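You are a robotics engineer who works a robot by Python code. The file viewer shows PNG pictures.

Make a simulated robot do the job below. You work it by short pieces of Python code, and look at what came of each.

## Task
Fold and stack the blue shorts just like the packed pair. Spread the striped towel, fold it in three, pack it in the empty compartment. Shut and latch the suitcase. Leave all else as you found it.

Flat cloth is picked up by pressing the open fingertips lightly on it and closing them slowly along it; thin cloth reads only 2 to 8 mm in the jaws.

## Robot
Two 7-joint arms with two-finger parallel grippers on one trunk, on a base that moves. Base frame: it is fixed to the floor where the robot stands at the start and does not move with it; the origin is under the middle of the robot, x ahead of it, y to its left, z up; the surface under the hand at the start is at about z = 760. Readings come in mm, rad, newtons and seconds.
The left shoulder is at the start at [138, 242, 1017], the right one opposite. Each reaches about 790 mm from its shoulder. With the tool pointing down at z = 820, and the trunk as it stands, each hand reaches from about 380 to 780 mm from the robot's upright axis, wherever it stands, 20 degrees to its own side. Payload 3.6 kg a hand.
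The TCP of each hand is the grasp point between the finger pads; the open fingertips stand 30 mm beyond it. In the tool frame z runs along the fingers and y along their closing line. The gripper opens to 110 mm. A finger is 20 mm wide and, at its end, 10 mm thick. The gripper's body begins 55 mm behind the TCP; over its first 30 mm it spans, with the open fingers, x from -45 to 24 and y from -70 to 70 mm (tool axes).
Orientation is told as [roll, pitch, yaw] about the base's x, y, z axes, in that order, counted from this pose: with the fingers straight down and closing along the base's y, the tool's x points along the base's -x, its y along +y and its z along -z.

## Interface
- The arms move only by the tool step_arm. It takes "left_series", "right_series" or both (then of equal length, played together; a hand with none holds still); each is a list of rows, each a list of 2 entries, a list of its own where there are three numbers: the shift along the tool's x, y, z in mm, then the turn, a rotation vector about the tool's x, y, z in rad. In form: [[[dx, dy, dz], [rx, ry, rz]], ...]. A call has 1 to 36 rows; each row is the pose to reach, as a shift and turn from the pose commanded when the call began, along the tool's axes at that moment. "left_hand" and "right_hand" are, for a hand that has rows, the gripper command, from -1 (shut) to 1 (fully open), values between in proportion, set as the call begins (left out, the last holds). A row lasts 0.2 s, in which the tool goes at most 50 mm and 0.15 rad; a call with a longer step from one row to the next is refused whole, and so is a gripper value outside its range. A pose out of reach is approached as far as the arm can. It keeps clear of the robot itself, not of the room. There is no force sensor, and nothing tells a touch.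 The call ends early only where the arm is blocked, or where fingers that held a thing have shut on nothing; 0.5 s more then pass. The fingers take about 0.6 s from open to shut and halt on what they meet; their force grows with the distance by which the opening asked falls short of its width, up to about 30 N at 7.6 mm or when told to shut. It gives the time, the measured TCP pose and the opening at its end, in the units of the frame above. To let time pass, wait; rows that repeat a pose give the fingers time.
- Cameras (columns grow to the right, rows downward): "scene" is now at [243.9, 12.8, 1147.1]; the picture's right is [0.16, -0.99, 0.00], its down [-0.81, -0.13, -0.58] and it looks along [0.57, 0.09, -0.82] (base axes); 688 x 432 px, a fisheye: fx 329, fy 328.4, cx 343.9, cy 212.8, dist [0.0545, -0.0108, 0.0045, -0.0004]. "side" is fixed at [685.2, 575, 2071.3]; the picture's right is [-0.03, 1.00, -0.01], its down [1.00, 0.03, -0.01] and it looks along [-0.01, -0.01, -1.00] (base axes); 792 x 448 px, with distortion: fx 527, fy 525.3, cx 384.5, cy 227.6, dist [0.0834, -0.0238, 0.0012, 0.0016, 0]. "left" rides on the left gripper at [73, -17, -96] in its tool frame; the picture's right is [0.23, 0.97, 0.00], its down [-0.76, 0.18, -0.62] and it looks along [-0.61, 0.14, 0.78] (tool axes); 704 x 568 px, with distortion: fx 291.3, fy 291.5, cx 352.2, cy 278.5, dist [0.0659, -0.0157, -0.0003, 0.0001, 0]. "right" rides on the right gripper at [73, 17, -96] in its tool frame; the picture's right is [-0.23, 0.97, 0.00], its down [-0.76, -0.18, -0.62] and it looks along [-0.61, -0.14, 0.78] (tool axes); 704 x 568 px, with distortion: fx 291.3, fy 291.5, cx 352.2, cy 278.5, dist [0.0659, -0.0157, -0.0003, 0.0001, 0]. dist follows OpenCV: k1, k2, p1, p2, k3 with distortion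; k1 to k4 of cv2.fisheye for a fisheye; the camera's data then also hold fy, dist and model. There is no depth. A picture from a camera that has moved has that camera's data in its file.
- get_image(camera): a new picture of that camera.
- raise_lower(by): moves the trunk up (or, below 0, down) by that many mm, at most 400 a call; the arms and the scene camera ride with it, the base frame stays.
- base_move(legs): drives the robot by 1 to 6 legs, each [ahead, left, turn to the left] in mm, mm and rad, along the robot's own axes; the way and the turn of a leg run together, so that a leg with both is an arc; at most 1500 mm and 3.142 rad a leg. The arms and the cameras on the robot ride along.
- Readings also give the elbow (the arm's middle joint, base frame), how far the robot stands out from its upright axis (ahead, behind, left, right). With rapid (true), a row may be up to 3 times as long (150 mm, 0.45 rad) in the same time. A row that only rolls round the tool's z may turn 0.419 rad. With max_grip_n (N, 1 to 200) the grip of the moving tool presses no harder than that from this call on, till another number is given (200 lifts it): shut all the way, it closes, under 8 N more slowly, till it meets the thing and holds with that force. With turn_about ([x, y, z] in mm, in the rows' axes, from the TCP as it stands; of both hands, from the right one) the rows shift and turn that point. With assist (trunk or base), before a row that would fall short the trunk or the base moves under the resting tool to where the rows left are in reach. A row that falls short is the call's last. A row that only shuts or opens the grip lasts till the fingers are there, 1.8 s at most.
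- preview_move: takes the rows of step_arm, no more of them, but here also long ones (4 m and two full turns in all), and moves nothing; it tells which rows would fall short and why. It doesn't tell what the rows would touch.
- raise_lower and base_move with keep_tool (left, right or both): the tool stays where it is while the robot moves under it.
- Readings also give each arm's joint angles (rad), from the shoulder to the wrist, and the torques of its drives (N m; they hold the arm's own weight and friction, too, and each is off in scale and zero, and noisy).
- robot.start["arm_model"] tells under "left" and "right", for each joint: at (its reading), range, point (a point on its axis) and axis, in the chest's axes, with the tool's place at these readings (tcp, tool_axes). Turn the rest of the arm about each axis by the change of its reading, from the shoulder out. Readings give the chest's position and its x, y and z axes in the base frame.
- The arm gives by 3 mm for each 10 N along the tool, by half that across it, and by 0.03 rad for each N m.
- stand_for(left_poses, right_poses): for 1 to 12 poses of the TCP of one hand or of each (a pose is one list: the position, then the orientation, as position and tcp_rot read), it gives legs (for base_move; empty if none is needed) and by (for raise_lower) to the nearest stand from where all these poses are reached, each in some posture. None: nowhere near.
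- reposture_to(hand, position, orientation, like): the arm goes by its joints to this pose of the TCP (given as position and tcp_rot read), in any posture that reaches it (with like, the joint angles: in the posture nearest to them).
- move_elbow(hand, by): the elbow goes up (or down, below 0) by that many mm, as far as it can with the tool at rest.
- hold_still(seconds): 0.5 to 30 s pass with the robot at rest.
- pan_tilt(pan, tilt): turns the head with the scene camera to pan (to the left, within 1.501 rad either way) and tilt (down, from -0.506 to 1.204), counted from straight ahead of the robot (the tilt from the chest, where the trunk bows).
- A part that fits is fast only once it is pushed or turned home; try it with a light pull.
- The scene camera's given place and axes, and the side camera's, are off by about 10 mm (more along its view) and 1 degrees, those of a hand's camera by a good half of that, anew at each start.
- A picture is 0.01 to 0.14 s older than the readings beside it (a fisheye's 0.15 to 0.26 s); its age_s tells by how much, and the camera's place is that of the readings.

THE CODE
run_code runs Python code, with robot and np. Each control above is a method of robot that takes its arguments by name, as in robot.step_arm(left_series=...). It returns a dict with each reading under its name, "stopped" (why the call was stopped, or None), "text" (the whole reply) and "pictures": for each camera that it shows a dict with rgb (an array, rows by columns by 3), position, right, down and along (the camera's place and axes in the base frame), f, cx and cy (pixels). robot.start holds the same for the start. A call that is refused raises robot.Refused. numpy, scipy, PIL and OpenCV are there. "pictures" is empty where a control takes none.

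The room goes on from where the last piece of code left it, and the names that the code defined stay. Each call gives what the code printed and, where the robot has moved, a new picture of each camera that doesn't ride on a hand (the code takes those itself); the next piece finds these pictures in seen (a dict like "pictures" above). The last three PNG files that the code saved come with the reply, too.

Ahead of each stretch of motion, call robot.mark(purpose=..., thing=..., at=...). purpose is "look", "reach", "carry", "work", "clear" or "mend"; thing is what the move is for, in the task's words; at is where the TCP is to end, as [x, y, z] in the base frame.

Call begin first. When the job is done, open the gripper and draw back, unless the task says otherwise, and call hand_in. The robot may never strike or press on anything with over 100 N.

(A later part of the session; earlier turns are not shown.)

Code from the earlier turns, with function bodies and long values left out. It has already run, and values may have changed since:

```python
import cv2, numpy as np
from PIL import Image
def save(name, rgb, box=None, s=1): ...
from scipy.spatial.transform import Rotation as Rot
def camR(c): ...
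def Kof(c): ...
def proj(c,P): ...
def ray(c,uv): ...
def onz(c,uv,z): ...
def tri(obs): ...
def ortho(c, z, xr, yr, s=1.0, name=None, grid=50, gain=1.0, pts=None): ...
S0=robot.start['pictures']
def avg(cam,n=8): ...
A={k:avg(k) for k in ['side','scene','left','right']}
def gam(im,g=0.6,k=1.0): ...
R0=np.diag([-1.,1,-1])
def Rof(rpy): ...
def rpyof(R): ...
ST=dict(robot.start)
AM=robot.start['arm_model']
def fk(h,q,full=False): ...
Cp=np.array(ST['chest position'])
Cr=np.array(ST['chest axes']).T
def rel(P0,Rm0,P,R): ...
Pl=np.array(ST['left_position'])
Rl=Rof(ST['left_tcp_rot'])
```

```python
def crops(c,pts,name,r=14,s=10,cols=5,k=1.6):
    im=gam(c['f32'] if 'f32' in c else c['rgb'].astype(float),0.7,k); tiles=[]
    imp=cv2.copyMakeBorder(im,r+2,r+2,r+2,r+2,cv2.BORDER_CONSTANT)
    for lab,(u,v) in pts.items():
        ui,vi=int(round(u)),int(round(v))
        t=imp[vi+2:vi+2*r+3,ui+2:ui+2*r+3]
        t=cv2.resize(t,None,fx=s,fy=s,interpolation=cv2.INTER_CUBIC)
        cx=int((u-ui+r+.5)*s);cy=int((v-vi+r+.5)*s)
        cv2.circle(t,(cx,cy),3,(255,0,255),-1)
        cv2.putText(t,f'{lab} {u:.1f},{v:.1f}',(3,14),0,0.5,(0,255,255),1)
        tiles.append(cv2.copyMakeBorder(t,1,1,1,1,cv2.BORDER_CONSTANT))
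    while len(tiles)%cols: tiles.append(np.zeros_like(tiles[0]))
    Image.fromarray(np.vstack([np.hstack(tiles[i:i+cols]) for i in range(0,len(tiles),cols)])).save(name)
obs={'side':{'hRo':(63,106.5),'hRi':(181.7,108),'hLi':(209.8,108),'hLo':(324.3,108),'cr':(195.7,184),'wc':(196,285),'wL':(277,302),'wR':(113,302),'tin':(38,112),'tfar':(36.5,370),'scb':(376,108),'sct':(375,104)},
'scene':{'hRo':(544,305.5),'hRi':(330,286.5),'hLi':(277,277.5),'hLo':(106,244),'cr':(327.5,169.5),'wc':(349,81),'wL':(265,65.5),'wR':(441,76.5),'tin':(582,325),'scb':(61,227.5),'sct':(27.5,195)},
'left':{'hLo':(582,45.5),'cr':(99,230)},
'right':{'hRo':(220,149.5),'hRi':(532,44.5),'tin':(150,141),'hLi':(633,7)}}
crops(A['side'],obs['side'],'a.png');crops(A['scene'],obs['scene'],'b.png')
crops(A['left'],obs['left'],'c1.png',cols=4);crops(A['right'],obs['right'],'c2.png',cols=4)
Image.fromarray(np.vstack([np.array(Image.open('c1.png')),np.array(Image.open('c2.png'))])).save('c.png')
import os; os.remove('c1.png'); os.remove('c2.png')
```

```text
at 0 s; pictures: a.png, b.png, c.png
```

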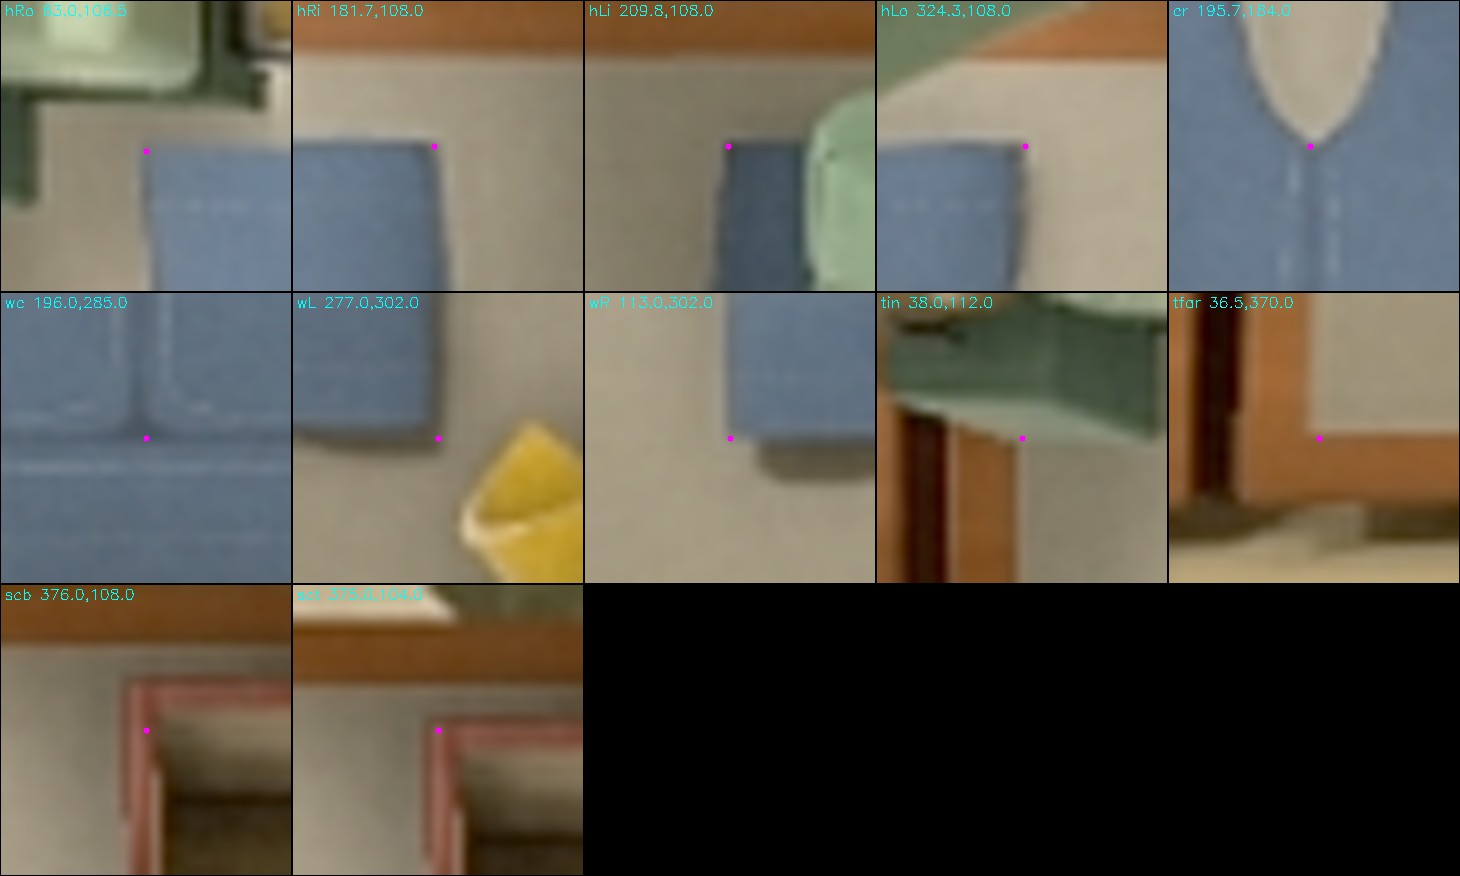

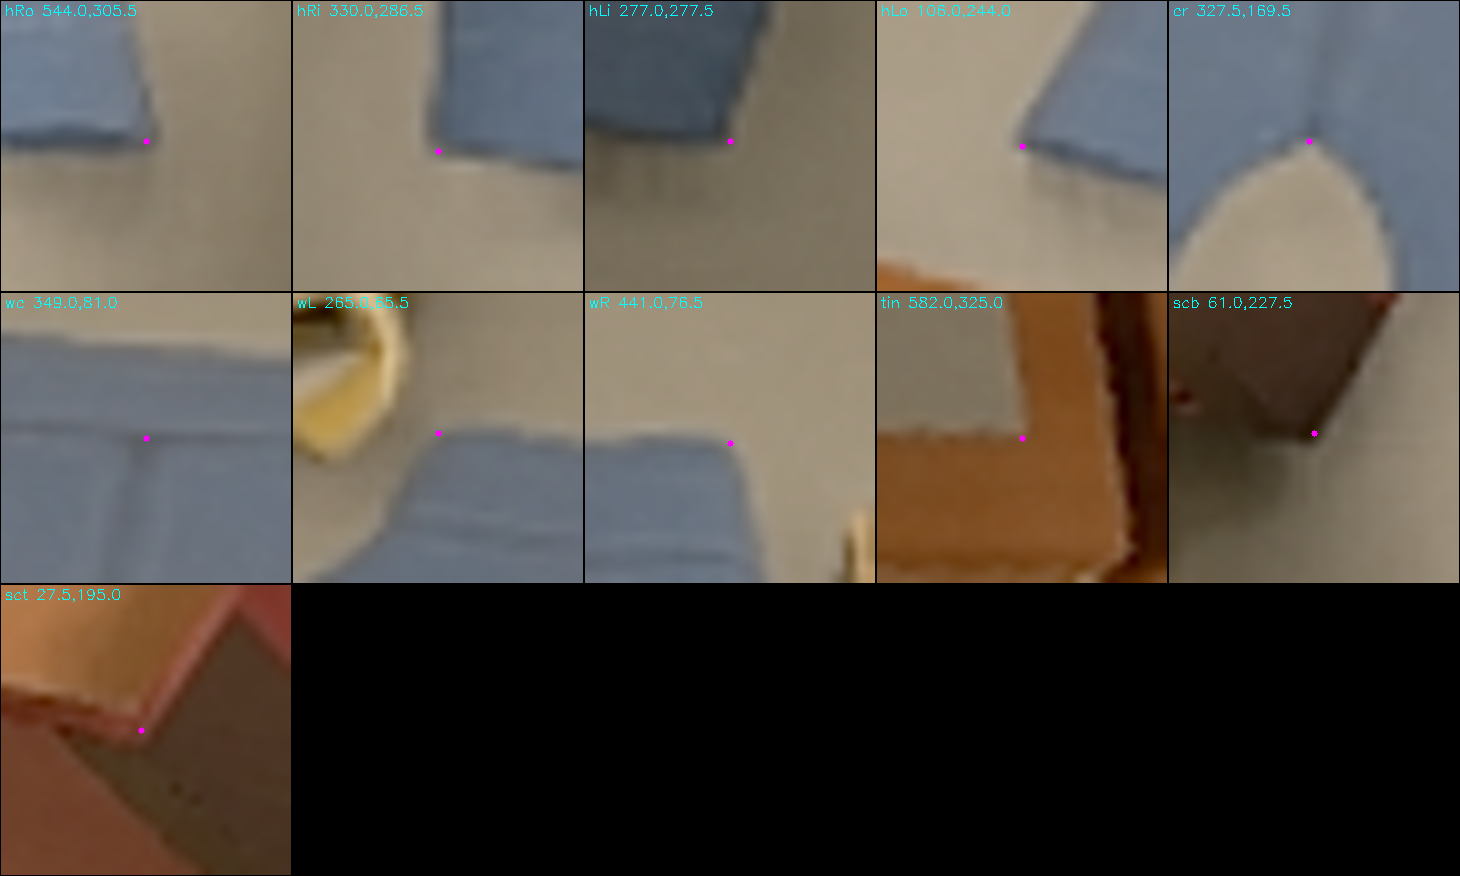

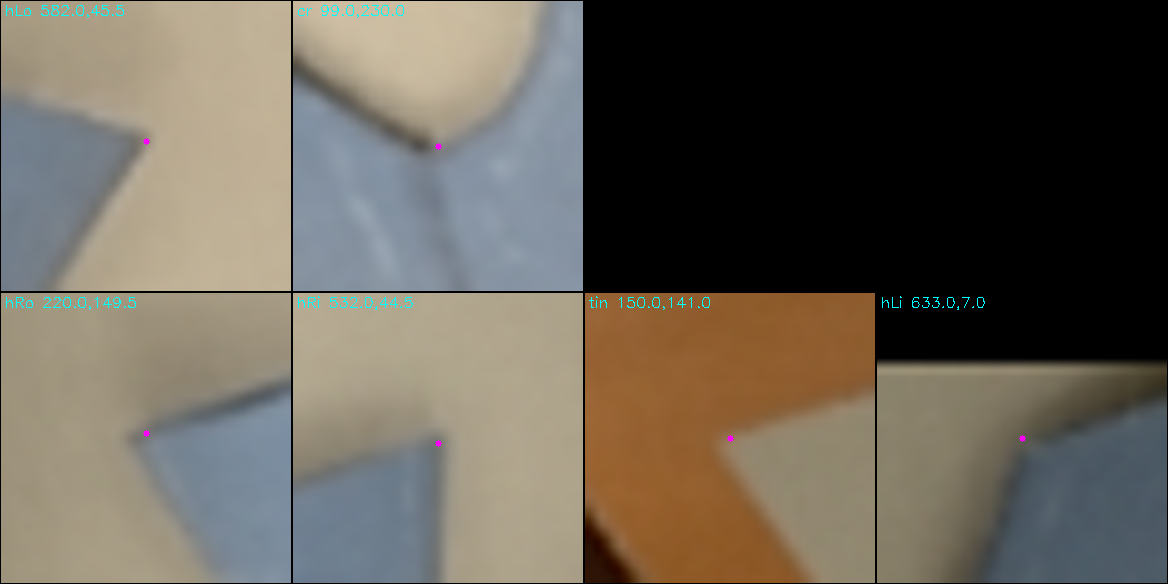

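```python
from scipy.optimize import least_squares
obs={'side':{'hRo':(62.7,105.8),'hRi':(181.7,107.4),'hLi':(209.6,107.6),'hLo':(324.5,107.6),'cr':(196.0,183.9),'wc':(195.7,284.7),'wL':(276.5,301.3),'wR':(112.7,302),'tfar':(35.5,369.5),'sct':(374.6,102.8)},
'scene':{'hRo':(544.8,305.7),'hRi':(329,286.3),'hLi':(276.6,277.7),'hLo':(105.2,243.8),'cr':(327.7,169.5),'wc':(348.7,81),'wL':(265,65.2),'wR':(441,75.8),'tin':(582.4,324.8),'sct':(27.8,195.3)},
'left':{'hLo':(582.5,44.9),'cr':(99,230.3)},
'right':{'hRo':(218,149.8),'hRi':(532.5,43.6),'tin':(148.3,141.4),'hLi':(633,7.6)}}
def corr(c,d):
    c=dict(c); R=camR(c); c['position']=c['position']+R.T@d[:3]
    R2=Rot.from_rotvec(d[3:]).as_matrix()@R
    c['right'],c['down'],c['along']=R2; return c
cams=['side','scene','left','right']; names=sorted({n for o in obs.values() for n in o})
sig={'side':(8,.013),'scene':(8,.013),'left':(4,.007),'right':(4,.007)}
def init(n):
    for k in cams:
        if n in obs[k]: return onz(A[k],obs[k][n],850 if n=='sct' else 760)[0]
x0=np.r_[np.zeros(24),760,np.concatenate([init(n) for n in names])]
def res(x):
    r=[];zt=x[24];P=dict(zip(names,x[25:].reshape(-1,3)))
    for i,k in enumerate(cams):
        d=x[6*i:6*i+6];c=corr(A[k],d)
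        for n,uv in obs[k].items(): r+=list((proj(c,P[n])[0]-uv)/0.6)
        r+=list(d[:3]/sig[k][0])+list(d[3:]/sig[k][1])
    for n in names:
        if n in('tin','tfar'): r.append((P[n][2]-zt)/0.3)
        elif n in ('wL','wR'): r.append((P[n][2]-zt-9)/6)
        elif n!='sct': r.append((P[n][2]-zt-2.5)/1.0)
    r.append((zt-760)/4)
    return np.array(r)
s=least_squares(res,x0); print(s.cost,s.x[24])
DC={k:s.x[6*i:6*i+6] for i,k in enumerate(cams)}
for k in cams: print(k,DC[k][:3].round(1),np.degrees(DC[k][3:]).round(2))
PT=dict(zip(names,s.x[25:].reshape(-1,3)))
for n in names: print(n,PT[n].round(1))
def tips(P,R,w):
    o=[]
    for sg in(-1,1):
        for x in(-10,10):
            for y in (w/2,w/2+10): o.append(P+R@np.array([x,sg*y,30]))
    return np.array(o)
def overlay(c,Ps,name,box=None,s=2,k=1.5):
    im=gam(c['rgb'].astype(float),0.7,k); x0=y0=0
    if box: x0,y0,x1,y1=box; im=im[y0:y1,x0:x1]
    im=cv2.resize(im,None,fx=s,fy=s,interpolation=cv2.INTER_CUBIC)
    for u,v in proj(c,Ps): cv2.circle(im,(int((u-x0+.5)*s),int((v-y0+.5)*s)),2,(255,0,255),-1)
    Image.fromarray(im).save(name)
T={h:tips(np.array(ST[h+'_position']),Rof(ST[h+'_tcp_rot']),110) for h in['left','right']}
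overlay(corr(A['scene'],DC['scene']),np.vstack(list(T.values())),'a.png',(90,110,620,240),3)
overlay(corr(A['left'],DC['left']),T['left'],'b.png',(150,170,550,330),3)
overlay(corr(A['right'],DC['right']),T['right'],'c.png',(170,170,570,330),3)
```

```text
9.330541116170302 761.0154030200248
side [ 0.4  5.5 -0.7] [ 0.   -0.08  0.02]
scene [ 4.4 -3.4  8.7] [0.44 0.64 0.99]
left [ 1.  -1.4 -2.3] [-0.1  -0.04 -0.06]
right [ 0.1 -1.1  0.1] [-0.01  0.34 -0.14]
cr [587.2  95.1 763.2]
hLi [397.3 121.9 763.6]
hLo [387.9 405.5 763.8]
hRi [399.9  54.2 762.9]
hRo [ 410.  -229.9  763.8]
sct [394.3 531.8 853.4]
tfar [1052.3 -268.7  761. ]
tin [ 389.1 -291.2  761. ]
wL [872.7 302.5 767.9]
wR [882.9 -85.7 778.6]
wc [837.6 104.3 763.9]
at 0 s; pictures: a.png, b.png, c.png
```

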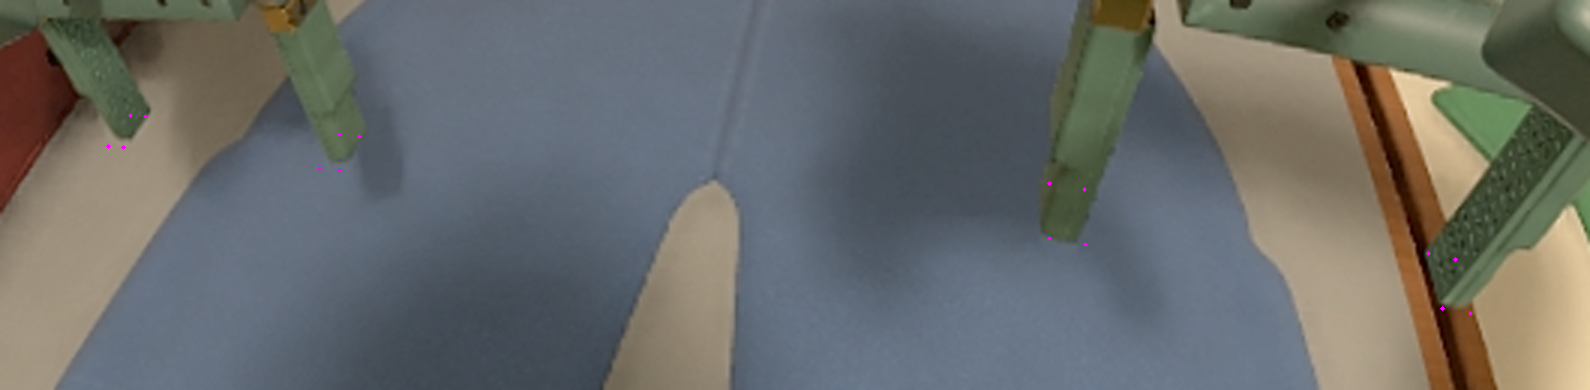

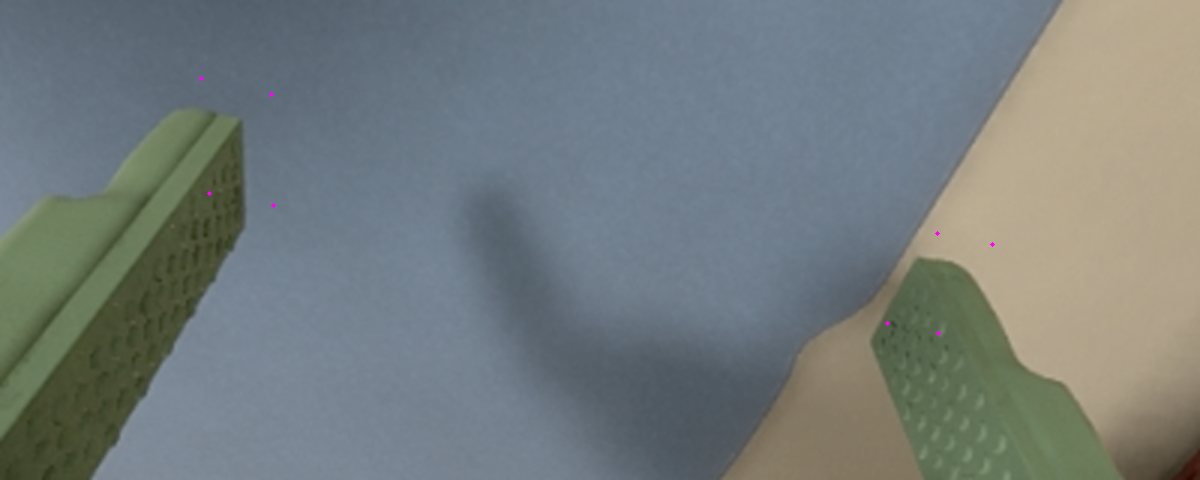

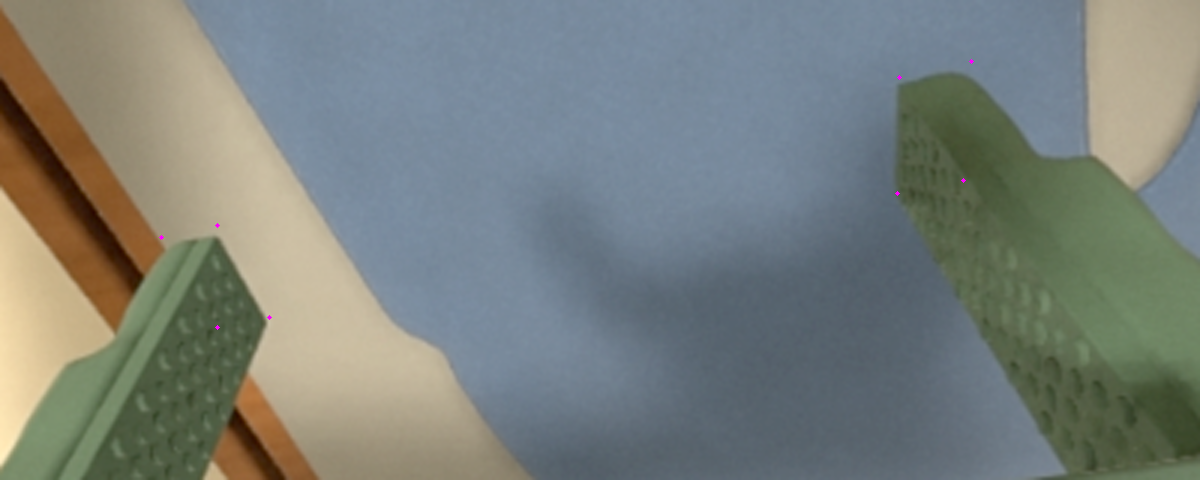

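```python
tipobs={'left':[((9.5,-55,30),(229.8,209.8)),((-9.5,-55,30),(231.2,244.2)),((9.5,55,30),(455.2,255.5)),((-9.5,55,30),(439.8,283.2))],
'right':[((9.5,-55,30),(241.8,248.5)),((-9.5,-55,30),(258.2,276.5)),((9.5,55,30),(468.8,198.2)),((-9.5,55,30),(468.2,232.8))]}
tipsc={'left':[((9.5,55,30),(133.2,155.8)),((-9.5,55,30),(139.5,145.5)),((9.5,-55,30),(199.8,163.2))],
'right':[((9.5,-55,30),(569.5,209.8)),((-9.5,-55,30),(565.2,193.5)),((9.5,55,30),(449.2,189.8))]}
TP={h:(np.array(ST[h+'_position']),Rof(ST[h+'_tcp_rot'])) for h in['left','right']}
x0=np.r_[s.x,np.zeros(12)]
def res2(x):
    r=[];zt=x[24];P=dict(zip(names,x[25:-12].reshape(-1,3)))
    off={'left':x[-12:-6],'right':x[-6:]}
    def mv(h,X): return (np.asarray(X)-TP[h][0])@Rot.from_rotvec(off[h][3:]).as_matrix().T+TP[h][0]+off[h][:3]
    def imv(h,X): return (np.asarray(X)-TP[h][0]-off[h][:3])@Rot.from_rotvec(off[h][3:]).as_matrix()+TP[h][0]
    for i,k in enumerate(cams):
        d=x[6*i:6*i+6];c=corr(A[k],d)
        for n,uv in obs[k].items(): r+=list((proj(c,imv(k,P[n]) if k in off else P[n])[0]-uv)/0.6)
        r+=list(d[:3]/sig[k][0])+list(d[3:]/sig[k][1])
        if k in off:
            for t,uv in tipobs[k]: r+=list((proj(c,TP[k][0]+TP[k][1]@np.array(t))[0]-uv)/1.0)
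            r+=list(off[k][:3]/2.5)+list(off[k][3:]/0.005)
        if k=='scene':
            for h in off:
                for t,uv in tipsc[h]: r+=list((proj(c,mv(h,TP[h][0]+TP[h][1]@np.array(t)))[0]-uv)/1.0)
    for n in names:
        if n in('tin','tfar'): r.append((P[n][2]-zt)/0.3)
        elif n in ('wL','wR'): r.append((P[n][2]-zt-9)/6)
        elif n!='sct': r.append((P[n][2]-zt-2.5)/1.0)
    r.append((zt-760)/5)
    return np.array(r)
s2=least_squares(res2,x0); print(s2.cost,s2.x[24],s2.x[-12:].round(3))
cov=np.linalg.inv(s2.jac.T@s2.jac); print('sd z',cov[24,24]**.5)
DC={k:s2.x[6*i:6*i+6] for i,k in enumerate(cams)}
for k in cams: print(k,DC[k][:3].round(1),np.degrees(DC[k][3:]).round(2))
PT=dict(zip(names,s2.x[25:-12].reshape(-1,3)))
for n in names: print(n,PT[n].round(1))
C={k:corr(A[k],DC[k]) for k in cams}
sd=C['side']
print('rim',onz(sd,[(374.6,102.8),(527.7,103),(527.5,332.5),(375,332)],PT['sct'][2]).round(0))
print('floor',onz(sd,[(378,114.5),(515.5,114),(515,322),(378,323)],766).round(0))
print('wall floor',onz(sd,[(463,5),(463,90),(501,5),(501,90)],0).round(0))
print('table',onz(sd,[(560,376),(30,378),(545,92),(100,92)],760).round(0))
save('a.png',gam(A['side']['f32'],0.7,1.8),(420,0,792,448),3)
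```

```text
16.871040654040037 759.8372534752685 [ 6.480e-01 -2.330e+00  1.973e+00  1.000e-03 -0.000e+00 -0.000e+00
 -1.693e+00  2.560e+00 -1.205e+00 -5.000e-03  2.000e-03  0.000e+00]
sd z 2.3993910303004156
side [-0.3  4.6  0.8] [-0.04 -0.16 -0.06]
scene [ 3.1 -0.9  8.6] [0.44 0.72 0.88]
left [ 4.8 -5.1 -0.7] [-0.1  -0.06 -0.13]
right [ 0.3 -1.7  0.3] [-0.09  0.38 -0.33]
cr [584.6  96.7 761.8]
hLi [395.1 123.5 762.3]
hLo [385.9 406.9 762.7]
hRi [397.5  56.  761.8]
hRo [ 407.  -227.6  762.7]
sct [392.4 533.2 853. ]
tfar [1048.7 -266.9  759.8]
tin [ 386.  -288.8  759.8]
wL [870.2 303.6 767.1]
wR [879.9 -84.4 777. ]
wc [834.9 105.5 762.7]
rim [[392. 533. 853.]
 [384. 883. 853.]
 [909. 899. 853.]
 [921. 551. 853.]]
floor [[399. 540. 766.]
 [389. 877. 766.]
 [900. 891. 766.]
 [915. 556. 766.]]
wall floor [[-204.  835.    0.]
 [ 124.  848.    0.]
 [-206.  981.    0.]
 [ 121.  995.    0.]]
table [[1028. 1003.  760.]
 [1069. -278.  760.]
 [ 332.  948.  760.]
 [ 369. -142.  760.]]
at 0 s; pictures: a.png
```

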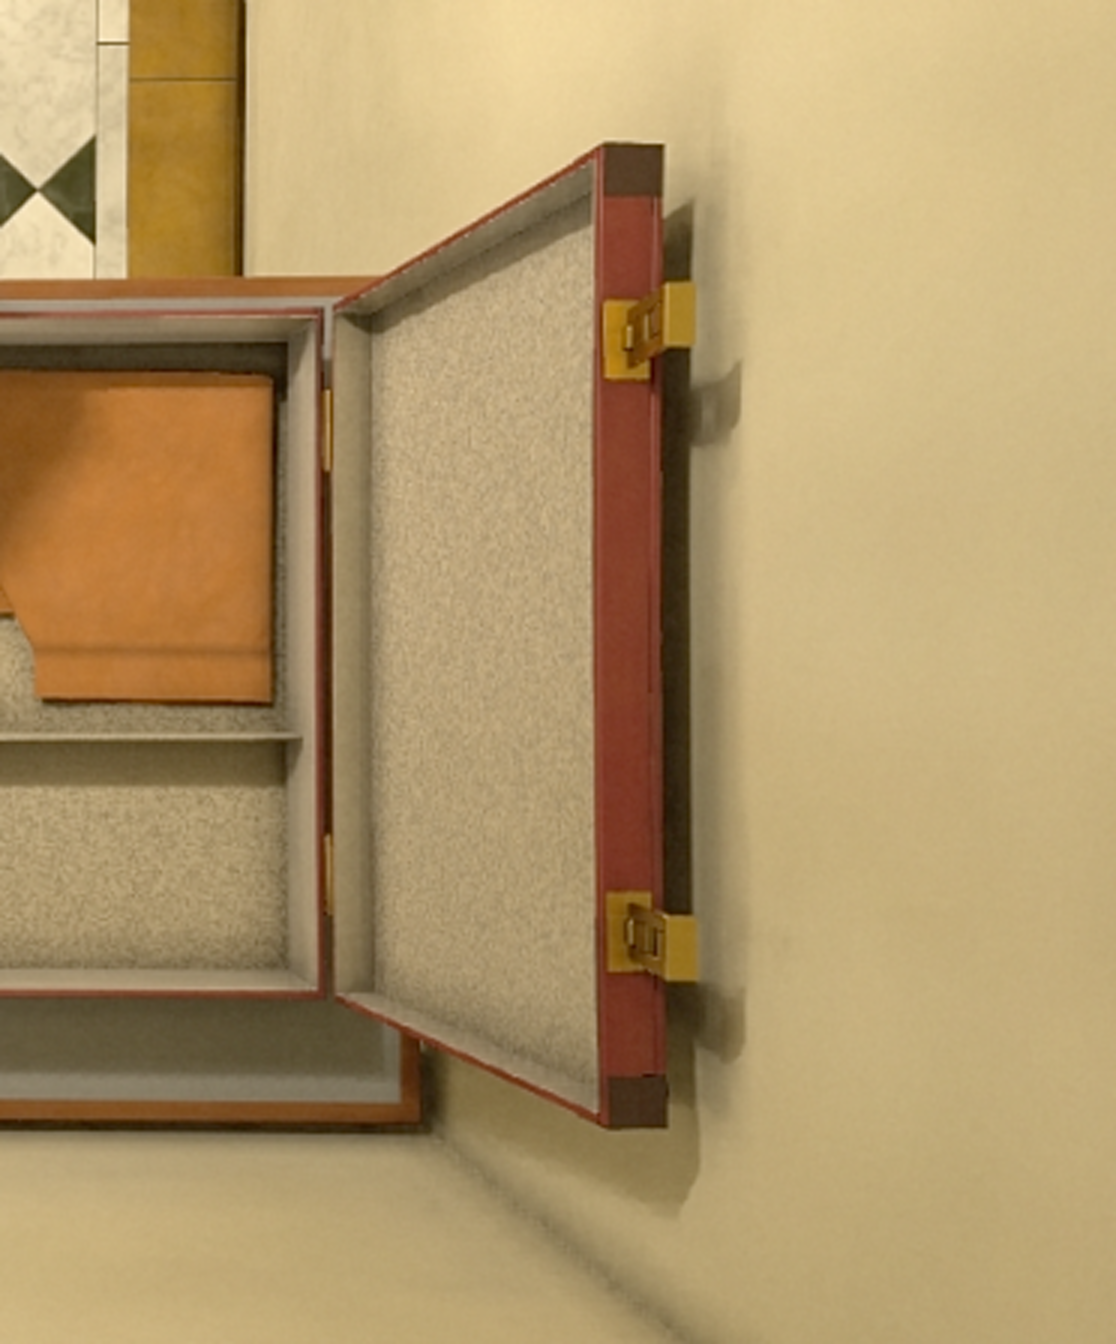

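```python
import time
print('orange top',onz(sd,[(510.3,233.4),(431.5,231.9),(510.5,124.4),(398,123.5)],790).round(0))
print('orange legs',onz(sd,[(391.8,203.5),(384.6,198.1)],772).round(0))
print('orange corner',tri([(sd,(510.3,233.4)),(C['scene'],(49.5,111.7))]))
print('divider',tri([(sd,(520.3,245.8)),(C['scene'],(43.3,92.7))]))
print('legs',onz(C['scene'],[(430,380),(125,315),(456,381)],0).round(0))
def Rz(a): return Rot.from_rotvec([0,0,a]).as_matrix()
def Rx(a): return Rot.from_rotvec([a,0,0]).as_matrix()
def Ry(a): return Rot.from_rotvec([0,a,0]).as_matrix()
RM=0.034
def pose(h): return np.array(ST[h+'_position'],float),Rof(ST[h+'_tcp_rot'])
def base(): return np.array(ST['robot x, y, heading'],float)
def xf(b_from,b_to,PR):
    # pose held rigidly by the robot as it goes from stand b_from to stand b_to
    P,R=PR; M=Rz(b_to[2]-b_from[2])
    return M@(np.array(P,float)-[b_from[0],b_from[1],0])+[b_to[0],b_to[1],0], M@R
def prev(L=None,R=None):
    kw={}
    if L: kw['left_series']=[rel(*pose('left'),*p) for p in L]
    if R: kw['right_series']=[rel(*pose('right'),*p) for p in R]
    try: return robot.preview_move(**kw)['text']
    except robot.Refused as e: return 'REFUSED '+str(e)
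O=np.array([584.6,96.7,0])
def SH(u,v,z): return O+Rz(RM)@np.array([u,v,z],float)
def tipto(P,R): return (np.array(P,float)-R@np.array([0,0,30.]),R)
def foldplan(b1,al=0.5,be=0.95,T=300,rot=0.22,flip=False):
    Rh=lambda b:Rz(RM)@Rx(b)@Rz(np.pi if flip else 0)@R0
    Rw=lambda b:Rz(RM)@Rx(b)@Ry(-al)@R0
    H=[tipto(SH(-168,280,830),Rh(0)),tipto(SH(-168,280,760),Rh(0)),tipto(SH(-168,160,890),Rh(.2))]
    W=[tipto(SH(272,160,830),Rw(0)),tipto(SH(272,160,760),Rw(0)),tipto(SH(272,95,850),Rw(.2))]
    M=Rz(rot); h1=H[-1][0]; h2=h1+Rz(RM)@np.array([0,-T,0])
    p=M@(np.array([b1[0],b1[1],0])-h1)+h2; b2=np.array([p[0],p[1],b1[2]+rot])
    H2=[tipto(SH(-168,-265,790),Rh(be)),tipto(SH(-168,-320,830),Rh(be))]
    W2=[tipto(SH(272,-148,790),Rw(be)),tipto(SH(272,-200,830),Rw(be))]
    b0=base()
    return [xf(b1,b0,p) for p in H]+[xf(b2,b0,p) for p in H2],[xf(b1,b0,p) for p in W]+[xf(b2,b0,p) for p in W2],b2
t=time.time()
for b1,T in [((60,100,.3),300),((60,50,.3),400),((80,50,.2),400),((60,100,.45),400)]:
    L,R,b2=foldplan(b1,T=T); print(b1,T,b2.round(2),prev(L,R),time.time()-t)
```

```text
orange top [[684. 869. 790.]
 [686. 679. 790.]
 [420. 860. 790.]
 [425. 590. 790.]]
orange legs [[619. 581. 772.]
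 [606. 563. 772.]]
orange corner (array([683.73857122, 872.86898363, 771.36706395]), [0.3, 0.3])
divider (array([710.13044463, 887.84398528, 817.34332886]), [2.5, 2.5])
legs [[ 406. -252.    0.]
 [ 386.  923.    0.]
 [ 412. -344.    0.]]
(60, 100, 0.3) 300 [ 110.3  -273.03    0.52] left hand would fall short: row 4, 5 (row 4: the arm would meet the robot's body; short by 136.0 mm and 0.593 rad; no clear posture reaches the last pose from here; it does with the base -141.0 mm ahead and -141.0 to the left and the trunk moved by 150.0; with assist the robot looks for a place from which the rows are in reach) 0.3391902446746826
(60, 50, 0.3) 400 [ 124.61 -421.77    0.52] left hand would fall short: row 4, 5 (row 4: the arm would meet the robot's body; short by 46.0 mm and 0.297 rad; the last pose is in reach with the trunk moved by 100.0 mm; with assist the robot looks for a place from which the rows are in reach)
right hand would fall short: row 1, 2, 3 (row 1: the arm is stretched; short by 27.0 mm and 0.035 rad; another posture of the arm reaches the last pose; with assist the robot looks for a place from which the rows are in reach) 0.7474455833435059
(80, 50, 0.2) 400 [ 144.13 -417.4     0.42] left hand would fall short: row 3, 4, 5 (row 3: joint 4 at its end (1 is at the shoulder); short by 158.0 mm and 0.175 rad; the last pose is in reach with the trunk moved by 150.0 mm; with assist the robot looks for a place from which the rows are in reach)
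right hand would fall short: row 1, 2, 3 (row 1: joint 2 at its end (1 is at the shoulder); short by 43.0 mm and 0.052 rad; another posture of the arm reaches the last pose; with assist the robot looks for a place from which the rows are in reach) 1.2037451267242432
(60, 100, 0.45) 400 [ 113.7  -372.97    0.67] left hand would fall short: row 4, 5 (row 4: the arm would meet the robot's body; short by 74.0 mm and 0.471 rad; no clear posture reaches the last pose from here; it does with the base -71.0 mm ahead and -71.0 to the left and the trunk moved by 150.0; with assist the robot looks for a place from which the rows are in reach) 1.6261224746704102
at 0 s; pictures: scene, side
```

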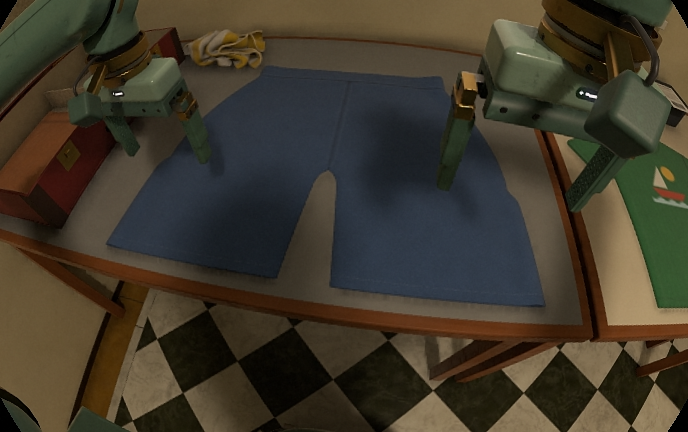

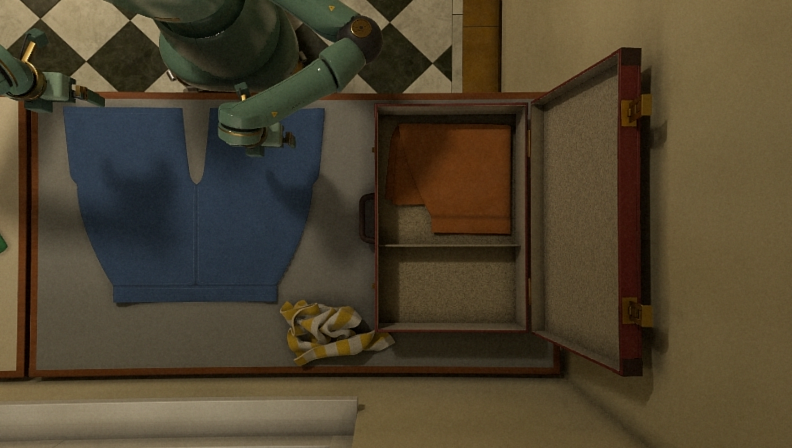

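```python
def foldplan(b1,al=0.5,be=0.9,T=400,rot=0.4,yw=0.0,yh=0.0,hem='right',d1=70,dw=35):
    Rh=lambda b,y=0:Rz(RM+y)@Rx(b)@Rz(yh)@R0
    Rw=lambda b,y=0:Rz(RM+y)@Rx(b)@Rz(yw)@Ry(-al)@R0
    H=[tipto(SH(-168,280,830),Rh(0)),tipto(SH(-168,280,760),Rh(0)),tipto(SH(-168,260-d1,880),Rh(.3,-rot/2))]
    W=[tipto(SH(272,160,830),Rw(0)),tipto(SH(272,160,760),Rw(0)),tipto(SH(272,145-dw,840),Rw(.3,-rot/2))]
    M=Rz(rot); h1=H[-1][0]; h2=h1+Rz(RM)@np.array([0,-T,0])
    p=M@(np.array([b1[0],b1[1],0])-h1)+h2; b2=np.array([p[0],p[1],b1[2]+rot])
    Rh2=Rz(RM)@Rx(be)@Rz(-yh)@R0; Rw2=Rz(RM)@Rx(be)@Ry(-al)@R0
    H2=[tipto(SH(-168,-265,785),Rh2),tipto(SH(-168,-310,830),Rh2)]
    W2=[tipto(SH(272,-148,785),Rw2),tipto(SH(272,-170,830),Rw2)]
    b0=base()
    Hh=[xf(b1,b0,p) for p in H]+[xf(b2,b0,p) for p in H2]; Ww=[xf(b1,b0,p) for p in W]+[xf(b2,b0,p) for p in W2]
    wmid=xf(b1,b2,W[-1])[0]
    return ((Ww,Hh) if hem=='right' else (Hh,Ww))+(b2,Rz(-RM)@(wmid-O))
def short(t): return ' | '.join(m[:110] for m in t.split('\n'))
for b1,T,rot,yw in [((60,560,-.7),400,.4,-.3),((60,520,-.7),400,.4,-.3),((100,560,-.7),400,.4,-.3),((100,560,-.8),400,.4,-.3),((100,520,-.6),420,.4,-.3),((100,500,-.8),400,.4,-.3),((110,540,-.8),380,.35,-.3),((110,540,-.9),400,.4,0)]:
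    L,R,b2,wm=foldplan(b1,T=T,rot=rot,yw=yw); print(b1,T,b2.round(2),wm.round(0),short(prev(L,R)))
```

```text
(60, 560, -0.7) 400 [-10.97   1.69  -0.3 ] [ 252. -119.  866.] left hand would fall short: row 3, 4, 5 (row 3: the arm is stretched; short by 23.0 mm and 0.087 rad; no clear
(60, 520, -0.7) 400 [  4.61 -35.15  -0.3 ] [ 252. -119.  866.] left hand would fall short: row 4, 5 (row 4: the arm is stretched; short by 61.0 mm and 0.471 rad; no clear po
(100, 560, -0.7) 400 [25.87 17.27 -0.3 ] [ 252. -119.  866.] left hand would fall short: row 4, 5 (row 4: the arm is stretched; short by 67.0 mm and 0.506 rad; no clear po
(100, 560, -0.8) 400 [25.87 17.27 -0.4 ] [ 252. -119.  866.] left hand would fall short: row 4, 5 (row 4: the arm is stretched; short by 39.0 mm and 0.297 rad; no clear po | right hand would fall short: row 5 (row 5: joint 7 at its end (1 is at the shoulder); short by 14.0 mm and 0.0
(100, 520, -0.6) 420 [ 42.13 -39.57  -0.2 ] [ 252. -139.  866.] left hand would fall short: row 4, 5 (row 4: the arm is stretched; short by 51.0 mm and 0.419 rad; no clear po | right hand would fall short: row 1, 2 (row 1: the arm would meet the robot's body; short by 18.0 mm and 0.052 
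(100, 500, -0.8) 400 [ 49.24 -38.    -0.4 ] [ 252. -119.  866.] right hand would fall short: row 1, 2, 3 (row 1: the arm would meet the robot's body; short by 59.0 mm and 0.1
(110, 540, -0.8) 380 [49.18 41.45 -0.45] [ 257. -120.  866.] left hand would fall short: row 4, 5 (row 4: the arm is stretched; short by 23.0 mm and 0.175 rad; the last po | right hand would fall short: row 1, 2, 5 (row 1: the arm would meet the robot's body; short by 18.0 mm and 0.0
(110, 540, -0.9) 400 [42.87  2.74 -0.5 ] [ 252. -123.  865.] left hand would fall short: row 5 (row 5: the arm is stretched; short by 7.0 mm and 0.0 rad; the last pose is  | right hand would fall short: row 1, 2 (row 1: the arm would meet the robot's body; short by 21.0 mm and 0.07 r
at 0 s; pictures: scene, side
```

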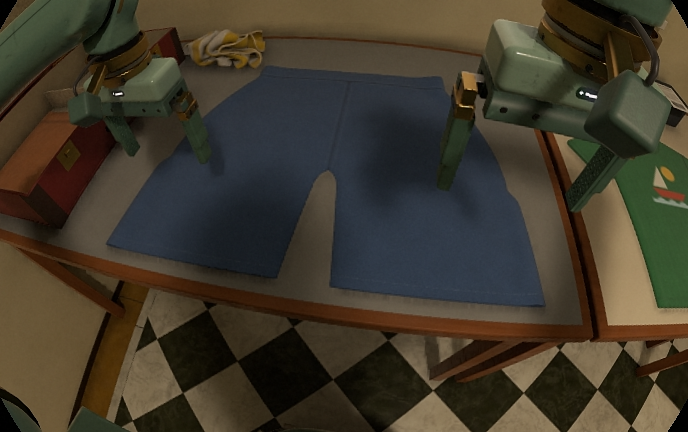

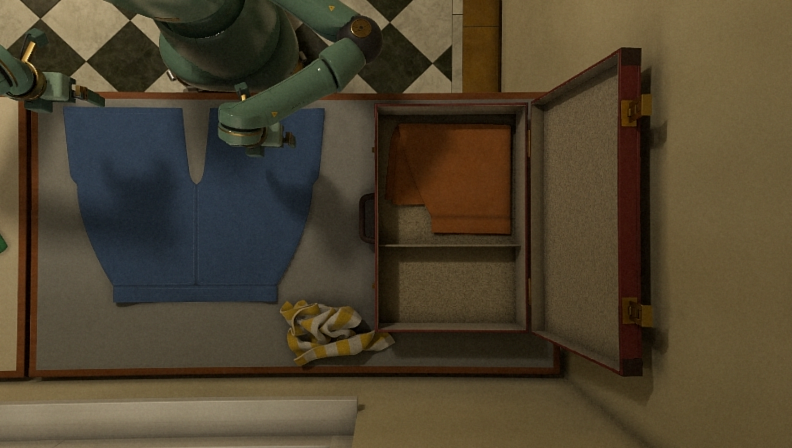

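```python
UH,UW=-158,264
def foldplan(b1,al=0.5,be=0.9,T=400,rot=0.3,yw=0.0,yh=0.0,d1=70,dw=22,al2=None,yw2=0,bew=None):
    al2=al if al2 is None else al2; bew=be if bew is None else bew
    Rh=lambda b,y=0:Rz(RM+y)@Rx(b)@Rz(yh)@R0
    Rw=lambda b,y=0:Rz(RM+y)@Rx(b)@Rz(yw)@Ry(-al)@R0
    H=[tipto(SH(UH,280,830),Rh(0)),tipto(SH(UH,280,758),Rh(0)),tipto(SH(UH,260-d1,880),Rh(.3,-rot/2))]
    W=[tipto(SH(UW,160,830),Rw(0)),tipto(SH(UW,160,758),Rw(0)),tipto(SH(UW,145-dw,835),Rw(.2,-rot/2))]
    M=Rz(rot); h1=H[-1][0]; h2=h1+Rz(RM)@np.array([0,-T,0])
    p=M@(np.array([b1[0],b1[1],0])-h1)+h2; b2=np.array([p[0],p[1],b1[2]+rot])
    Rh2=Rh(be); Rw2=Rz(RM)@Rx(bew)@Rz(yw2)@Ry(-al2)@R0
    H2=[tipto(SH(UH,-265,785),Rh2),tipto(SH(UH,-310,830),Rh2)]
    W2=[tipto(SH(UW,-148,785),Rw2),tipto(SH(UW-10,-175,830),Rw2)]
    b0=base()
    Hh=[xf(b1,b0,p) for p in H]+[xf(b2,b0,p) for p in H2]; Ww=[xf(b1,b0,p) for p in W]+[xf(b2,b0,p) for p in W2]
    return Ww,Hh,b2,Rz(-RM)@(xf(b1,b2,W[-1])[0]-O)
rng=np.random.default_rng(0); good=[]
t=time.time()
while time.time()-t<50:
    b1=(rng.uniform(70,110),rng.uniform(470,580),rng.uniform(-1.0,-0.65))
    kw=dict(T=rng.uniform(380,410),rot=rng.uniform(.28,.38),yh=rng.choice([0,-np.pi+0.01]),al=rng.uniform(.35,.55),yw=rng.uniform(-.3,0),al2=.55,bew=.75)
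    L,R,b2,wm=foldplan(b1,**kw); tx=prev(L,R)
    if 'every row' in tx: good.append((b1,kw)); print(np.round(b1,2),b2.round(2),wm.round(0),{k:round(float(v),2) for k,v in kw.items()})
print(len(good))
```

```text
[ 247. -132.  862.] {'T': 399.98, 'rot': 0.36, 'yh': -3.13, 'al': 0.42, 'yw': -0.04, 'al2': 0.55, 'bew': 0.75}
[ 91.35 511.52  -0.75] [ 43.08 -15.68  -0.4 ] [ 245. -136.  861.] {'T': 401.28, 'rot': 0.35, 'yh': 0.0, 'al': 0.52, 'yw': -0.13, 'al2': 0.55, 'bew': 0.75}
[ 86.09 524.15  -0.76] [42.1  29.57 -0.48] [ 249. -152.  861.] {'T': 391.13, 'rot': 0.28, 'yh': -3.13, 'al': 0.54, 'yw': -0.14, 'al2': 0.55, 'bew': 0.75}
[ 74.27 501.99  -0.72] [36.55  6.78 -0.44] [ 250. -149.  861.] {'T': 388.24, 'rot': 0.29, 'yh': -3.13, 'al': 0.49, 'yw': -0.06, 'al2': 0.55, 'bew': 0.75}
[ 95.67 507.93  -0.8 ] [49.01  7.61 -0.47] [ 250. -120.  863.] {'T': 380.65, 'rot': 0.34, 'yh': -3.13, 'al': 0.37, 'yw': -0.19, 'al2': 0.55, 'bew': 0.75}
[104.   502.04  -0.91] [62.36 14.93 -0.6 ] [ 252. -134.  863.] {'T': 381.48, 'rot': 0.31, 'yh': -3.13, 'al': 0.36, 'yw': -0.13, 'al2': 0.55, 'bew': 0.75}
[ 77.35 478.17  -0.68] [ 45.91 -12.23  -0.39] [ 248. -144.  860.] {'T': 384.46, 'rot': 0.29, 'yh': 0.0, 'al': 0.54, 'yw': -0.1, 'al2': 0.55, 'bew': 0.75}
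[ 90.89 532.56  -0.82] [32.85 -0.93 -0.45] [ 245. -124.  862.] {'T': 398.39, 'rot': 0.37, 'yh': 0.0, 'al': 0.45, 'yw': -0.19, 'al2': 0.55, 'bew': 0.75}
[ 80.26 503.75  -0.8 ] [ 37.96 -19.83  -0.48] [ 250. -147.  863.] {'T': 403.86, 'rot': 0.32, 'yh': -3.13, 'al': 0.39, 'yw': -0.27, 'al2': 0.55, 'bew': 0.75}
[ 90.44 524.69  -0.91] [41.08  2.67 -0.59] [ 250. -151.  862.] {'T': 404.76, 'rot': 0.32, 'yh': -3.13, 'al': 0.4, 'yw': -0.02, 'al2': 0.55, 'bew': 0.75}
[ 74.47 554.61  -0.99] [ 9.32 25.34 -0.63] [ 246. -116.  862.] {'T': 387.09, 'rot': 0.37, 'yh': -3.13, 'al': 0.42, 'yw': -0.02, 'al2': 0.55, 'bew': 0.75}
[107.18 558.02  -0.86] [45.98 37.68 -0.54] [ 246. -151.  861.] {'T': 405.75, 'rot': 0.33, 'yh': -3.13, 'al': 0.52, 'yw': -0.06, 'al2': 0.55, 'bew': 0.75}
[ 75.19 498.52  -0.7 ] [ 33.9  -13.91  -0.37] [ 248. -131.  862.] {'T': 389.67, 'rot': 0.33, 'yh': -3.13, 'al': 0.46, 'yw': -0.27, 'al2': 0.55, 'bew': 0.75}
[ 97.43 554.88  -0.86] [31.32 39.44 -0.5 ] [ 244. -115.  861.] {'T': 383.57, 'rot': 0.36, 'yh': -3.13, 'al': 0.49, 'yw': -0.0, 'al2': 0.55, 'bew': 0.75}
[ 71.37 484.66  -0.71] [ 31.19 -59.01  -0.33] [ 243. -123.  862.] {'T': 400.61, 'rot': 0.38, 'yh': 0.0, 'al': 0.47, 'yw': -0.14, 'al2': 0.55, 'bew': 0.75}
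[ 70.67 488.15  -0.81] [ 37.26 -17.9   -0.52] [ 249. -157.  861.] {'T': 398.3, 'rot': 0.29, 'yh': -3.13, 'al': 0.52, 'yw': -0.21, 'al2': 0.55, 'bew': 0.75}
[ 82.3  511.15  -0.76] [36.01 -1.31 -0.42] [ 246. -129.  861.] {'T': 389.51, 'rot': 0.33, 'yh': -3.13, 'al': 0.51, 'yw': -0.21, 'al2': 0.55, 'bew': 0.75}
[ 72.25 496.08  -0.81] [ 30.8  -40.77  -0.46] [ 246. -140.  862.] {'T': 406.33, 'rot': 0.35, 'yh': -3.13, 'al': 0.47, 'yw': -0.29, 'al2': 0.55, 'bew': 0.75}
[ 89.92 506.4   -0.88] [49.84 -8.51 -0.58] [ 251. -166.  862.] {'T': 408.78, 'rot': 0.3, 'yh': -3.13, 'al': 0.41, 'yw': -0.11, 'al2': 0.55, 'bew': 0.75}
[ 80.8  474.67  -0.8 ] [ 45.62 -44.46  -0.45] [ 246. -128.  862.] {'T': 392.73, 'rot': 0.35, 'yh': -3.13, 'al': 0.46, 'yw': -0.17, 'al2': 0.55, 'bew': 0.75}
[ 84.08 474.47  -0.66] [54.03 -9.03 -0.37] [ 253. -145.  862.] {'T': 382.26, 'rot': 0.28, 'yh': -3.13, 'al': 0.38, 'yw': -0.06, 'al2': 0.55, 'bew': 0.75}
[ 99.1  498.68  -0.83] [ 54.64 -27.92  -0.48] [ 246. -138.  862.] {'T': 403.48, 'rot': 0.35, 'yh': -3.13, 'al': 0.46, 'yw': -0.1, 'al2': 0.55, 'bew': 0.75}
[ 84.53 491.05  -0.76] [ 42.02 -20.01  -0.4 ] [ 248. -111.  863.] {'T': 380.09, 'rot': 0.36, 'yh': -3.13, 'al': 0.35, 'yw': -0.11, 'al2': 0.55, 'bew': 0.75}
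[ 93.78 481.61  -0.79] [ 56.91 -38.94  -0.46] [ 246. -142.  862.] {'T': 402.74, 'rot': 0.33, 'yh': -3.13, 'al': 0.49, 'yw': -0.24, 'al2': 0.55, 'bew': 0.75}
[107.06 506.03  -0.8 ] [55.73 -9.02 -0.42] [ 243. -105.  862.] {'T': 383.1, 'rot': 0.38, 'yh': -3.13, 'al': 0.48, 'yw': -0.16, 'al2': 0.55, 'bew': 0.75}
[ 73.26 520.44  -0.89] [24.26 14.42 -0.56] [ 246. -121.  861.] {'T': 380.11, 'rot': 0.33, 'yh': -3.13, 'al': 0.53, 'yw': -0.2, 'al2': 0.55, 'bew': 0.75}
[102.51 507.05  -0.77] [60.48 -5.72 -0.46] [ 247. -157.  861.] {'T': 407.02, 'rot': 0.31, 'yh': -3.13, 'al': 0.55, 'yw': -0.29, 'al2': 0.55, 'bew': 0.75}
[ 74.59 522.87  -0.75] [ 21.78 -23.98  -0.38] [ 245. -135.  862.] {'T': 407.79, 'rot': 0.36, 'yh': 0.0, 'al': 0.44, 'yw': -0.18, 'al2': 0.55, 'bew': 0.75}
[109.92 478.66  -0.75] [ 70.15 -53.68  -0.38] [ 246. -133.  862.] {'T': 407.09, 'rot': 0.37, 'yh': -3.13, 'al': 0.41, 'yw': -0.18, 'al2': 0.55, 'bew': 0.75}
[ 90.32 576.66  -0.91] [18.5  43.48 -0.55] [ 248. -133.  862.] {'T': 399.81, 'rot': 0.36, 'yh': -3.13, 'al': 0.38, 'yw': -0.04, 'al2': 0.55, 'bew': 0.75}
[ 95.98 510.54  -0.79] [ 43.82 -10.57  -0.41] [ 242. -106.  861.] {'T': 384.74, 'rot': 0.38, 'yh': -3.13, 'al': 0.49, 'yw': -0.2, 'al2': 0.55, 'bew': 0.75}
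[106.75 548.36  -0.88] [50.93 31.34 -0.57] [ 252. -158.  863.] {'T': 407.88, 'rot': 0.31, 'yh': -3.13, 'al': 0.36, 'yw': -0.09, 'al2': 0.55, 'bew': 0.75}
[ 74.32 475.35  -0.77] [ 44.94 -39.18  -0.48] [ 250. -168.  861.] {'T': 409.05, 'rot': 0.29, 'yh': 0.0, 'al': 0.5, 'yw': -0.23, 'al2': 0.55, 'bew': 0.75}
[ 73.66 488.18  -0.72] [ 32.22 -52.03  -0.34] [ 245. -123.  862.] {'T': 399.09, 'rot': 0.37, 'yh': 0.0, 'al': 0.42, 'yw': -0.17, 'al2': 0.55, 'bew': 0.75}
[ 81.46 558.48  -0.93] [17.77 35.91 -0.59] [ 245. -125.  861.] {'T': 391.39, 'rot': 0.35, 'yh': -3.13, 'al': 0.51, 'yw': -0.27, 'al2': 0.55, 'bew': 0.75}
[104.56 557.05  -0.84] [43.74 45.59 -0.51] [ 251. -141.  863.] {'T': 396.61, 'rot': 0.32, 'yh': -3.13, 'al': 0.36, 'yw': -0.2, 'al2': 0.55, 'bew': 0.75}
[106.52 535.85  -0.97] [49.78 19.54 -0.62] [ 246. -133.  862.] {'T': 396.54, 'rot': 0.34, 'yh': -3.13, 'al': 0.47, 'yw': -0.24, 'al2': 0.55, 'bew': 0.75}
[108.8  502.59  -0.75] [ 59.94 -26.39  -0.37] [ 243. -125.  861.] {'T': 400.63, 'rot': 0.37, 'yh': -3.13, 'al': 0.5, 'yw': -0.18, 'al2': 0.55, 'bew': 0.75}
[ 77.55 568.44  -0.95] [ 5.57 32.77 -0.57] [ 246. -112.  863.] {'T': 388.88, 'rot': 0.38, 'yh': -3.13, 'al': 0.36, 'yw': -0.05, 'al2': 0.55, 'bew': 0.75}
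[ 79.95 569.86  -1.  ] [22.06 49.2  -0.7 ] [ 252. -167.  862.] {'T': 409.44, 'rot': 0.29, 'yh': -3.13, 'al': 0.4, 'yw': -0.08, 'al2': 0.55, 'bew': 0.75}
[106.25 513.25  -0.68] [57.4  -5.21 -0.34] [ 247. -138.  862.] {'T': 400.41, 'rot': 0.34, 'yh': -3.13, 'al': 0.44, 'yw': -0.17, 'al2': 0.55, 'bew': 0.75}
[ 82.96 500.68  -0.83] [43.12 -3.3  -0.52] [ 247. -144.  861.] {'T': 392.23, 'rot': 0.31, 'yh': -3.13, 'al': 0.54, 'yw': -0.13, 'al2': 0.55, 'bew': 0.75}
[ 99.41 523.81  -0.96] [50.24 31.66 -0.65] [ 247. -129.  861.] {'T': 381.01, 'rot': 0.31, 'yh': -3.13, 'al': 0.52, 'yw': -0.16, 'al2': 0.55, 'bew': 0.75}
[ 74.44 473.69  -0.82] [ 39.93 -41.49  -0.47] [ 247. -123.  862.] {'T': 387.45, 'rot': 0.34, 'yh': -3.13, 'al': 0.44, 'yw': -0.26, 'al2': 0.55, 'bew': 0.75}
[ 74.41 489.07  -0.86] [ 38.65 -10.75  -0.55] [ 252. -140.  863.] {'T': 387.34, 'rot': 0.3, 'yh': 0.0, 'al': 0.37, 'yw': -0.24, 'al2': 0.55, 'bew': 0.75}
[ 83.08 535.31  -0.93] [33.1  28.88 -0.62] [ 252. -148.  862.] {'T': 393.78, 'rot': 0.3, 'yh': -3.13, 'al': 0.39, 'yw': -0.03, 'al2': 0.55, 'bew': 0.75}
[ 88.71 509.81  -0.82] [37.67 -8.23 -0.44] [ 246. -105.  863.] {'T': 380.88, 'rot': 0.37, 'yh': -3.13, 'al': 0.37, 'yw': -0.12, 'al2': 0.55, 'bew': 0.75}
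[105.82 479.43  -0.66] [ 70.36 -12.39  -0.35] [ 251. -134.  863.] {'T': 385.35, 'rot': 0.31, 'yh': -3.13, 'al': 0.37, 'yw': -0.19, 'al2': 0.55, 'bew': 0.75}
[ 95.95 506.36  -0.7 ] [49.77 -2.99 -0.37] [ 248. -126.  862.] {'T': 388.83, 'rot': 0.34, 'yh': -3.13, 'al': 0.42, 'yw': -0.27, 'al2': 0.55, 'bew': 0.75}
[ 81.14 559.78  -0.89] [13.53 28.54 -0.52] [ 244. -115.  862.] {'T': 390.36, 'rot': 0.37, 'yh': -3.13, 'al': 0.46, 'yw': -0.27, 'al2': 0.55, 'bew': 0.75}
[ 80.37 557.07  -0.87] [22.23 29.3  -0.55] [ 246. -156.  860.] {'T': 407.85, 'rot': 0.32, 'yh': -3.13, 'al': 0.55, 'yw': -0.1, 'al2': 0.55, 'bew': 0.75}
[ 90.   497.42  -0.89] [ 45.27 -12.75  -0.53] [ 245. -113.  862.] {'T': 381.92, 'rot': 0.36, 'yh': -3.13, 'al': 0.49, 'yw': -0.22, 'al2': 0.55, 'bew': 0.75}
99
at 0 s; pictures: scene, side
```

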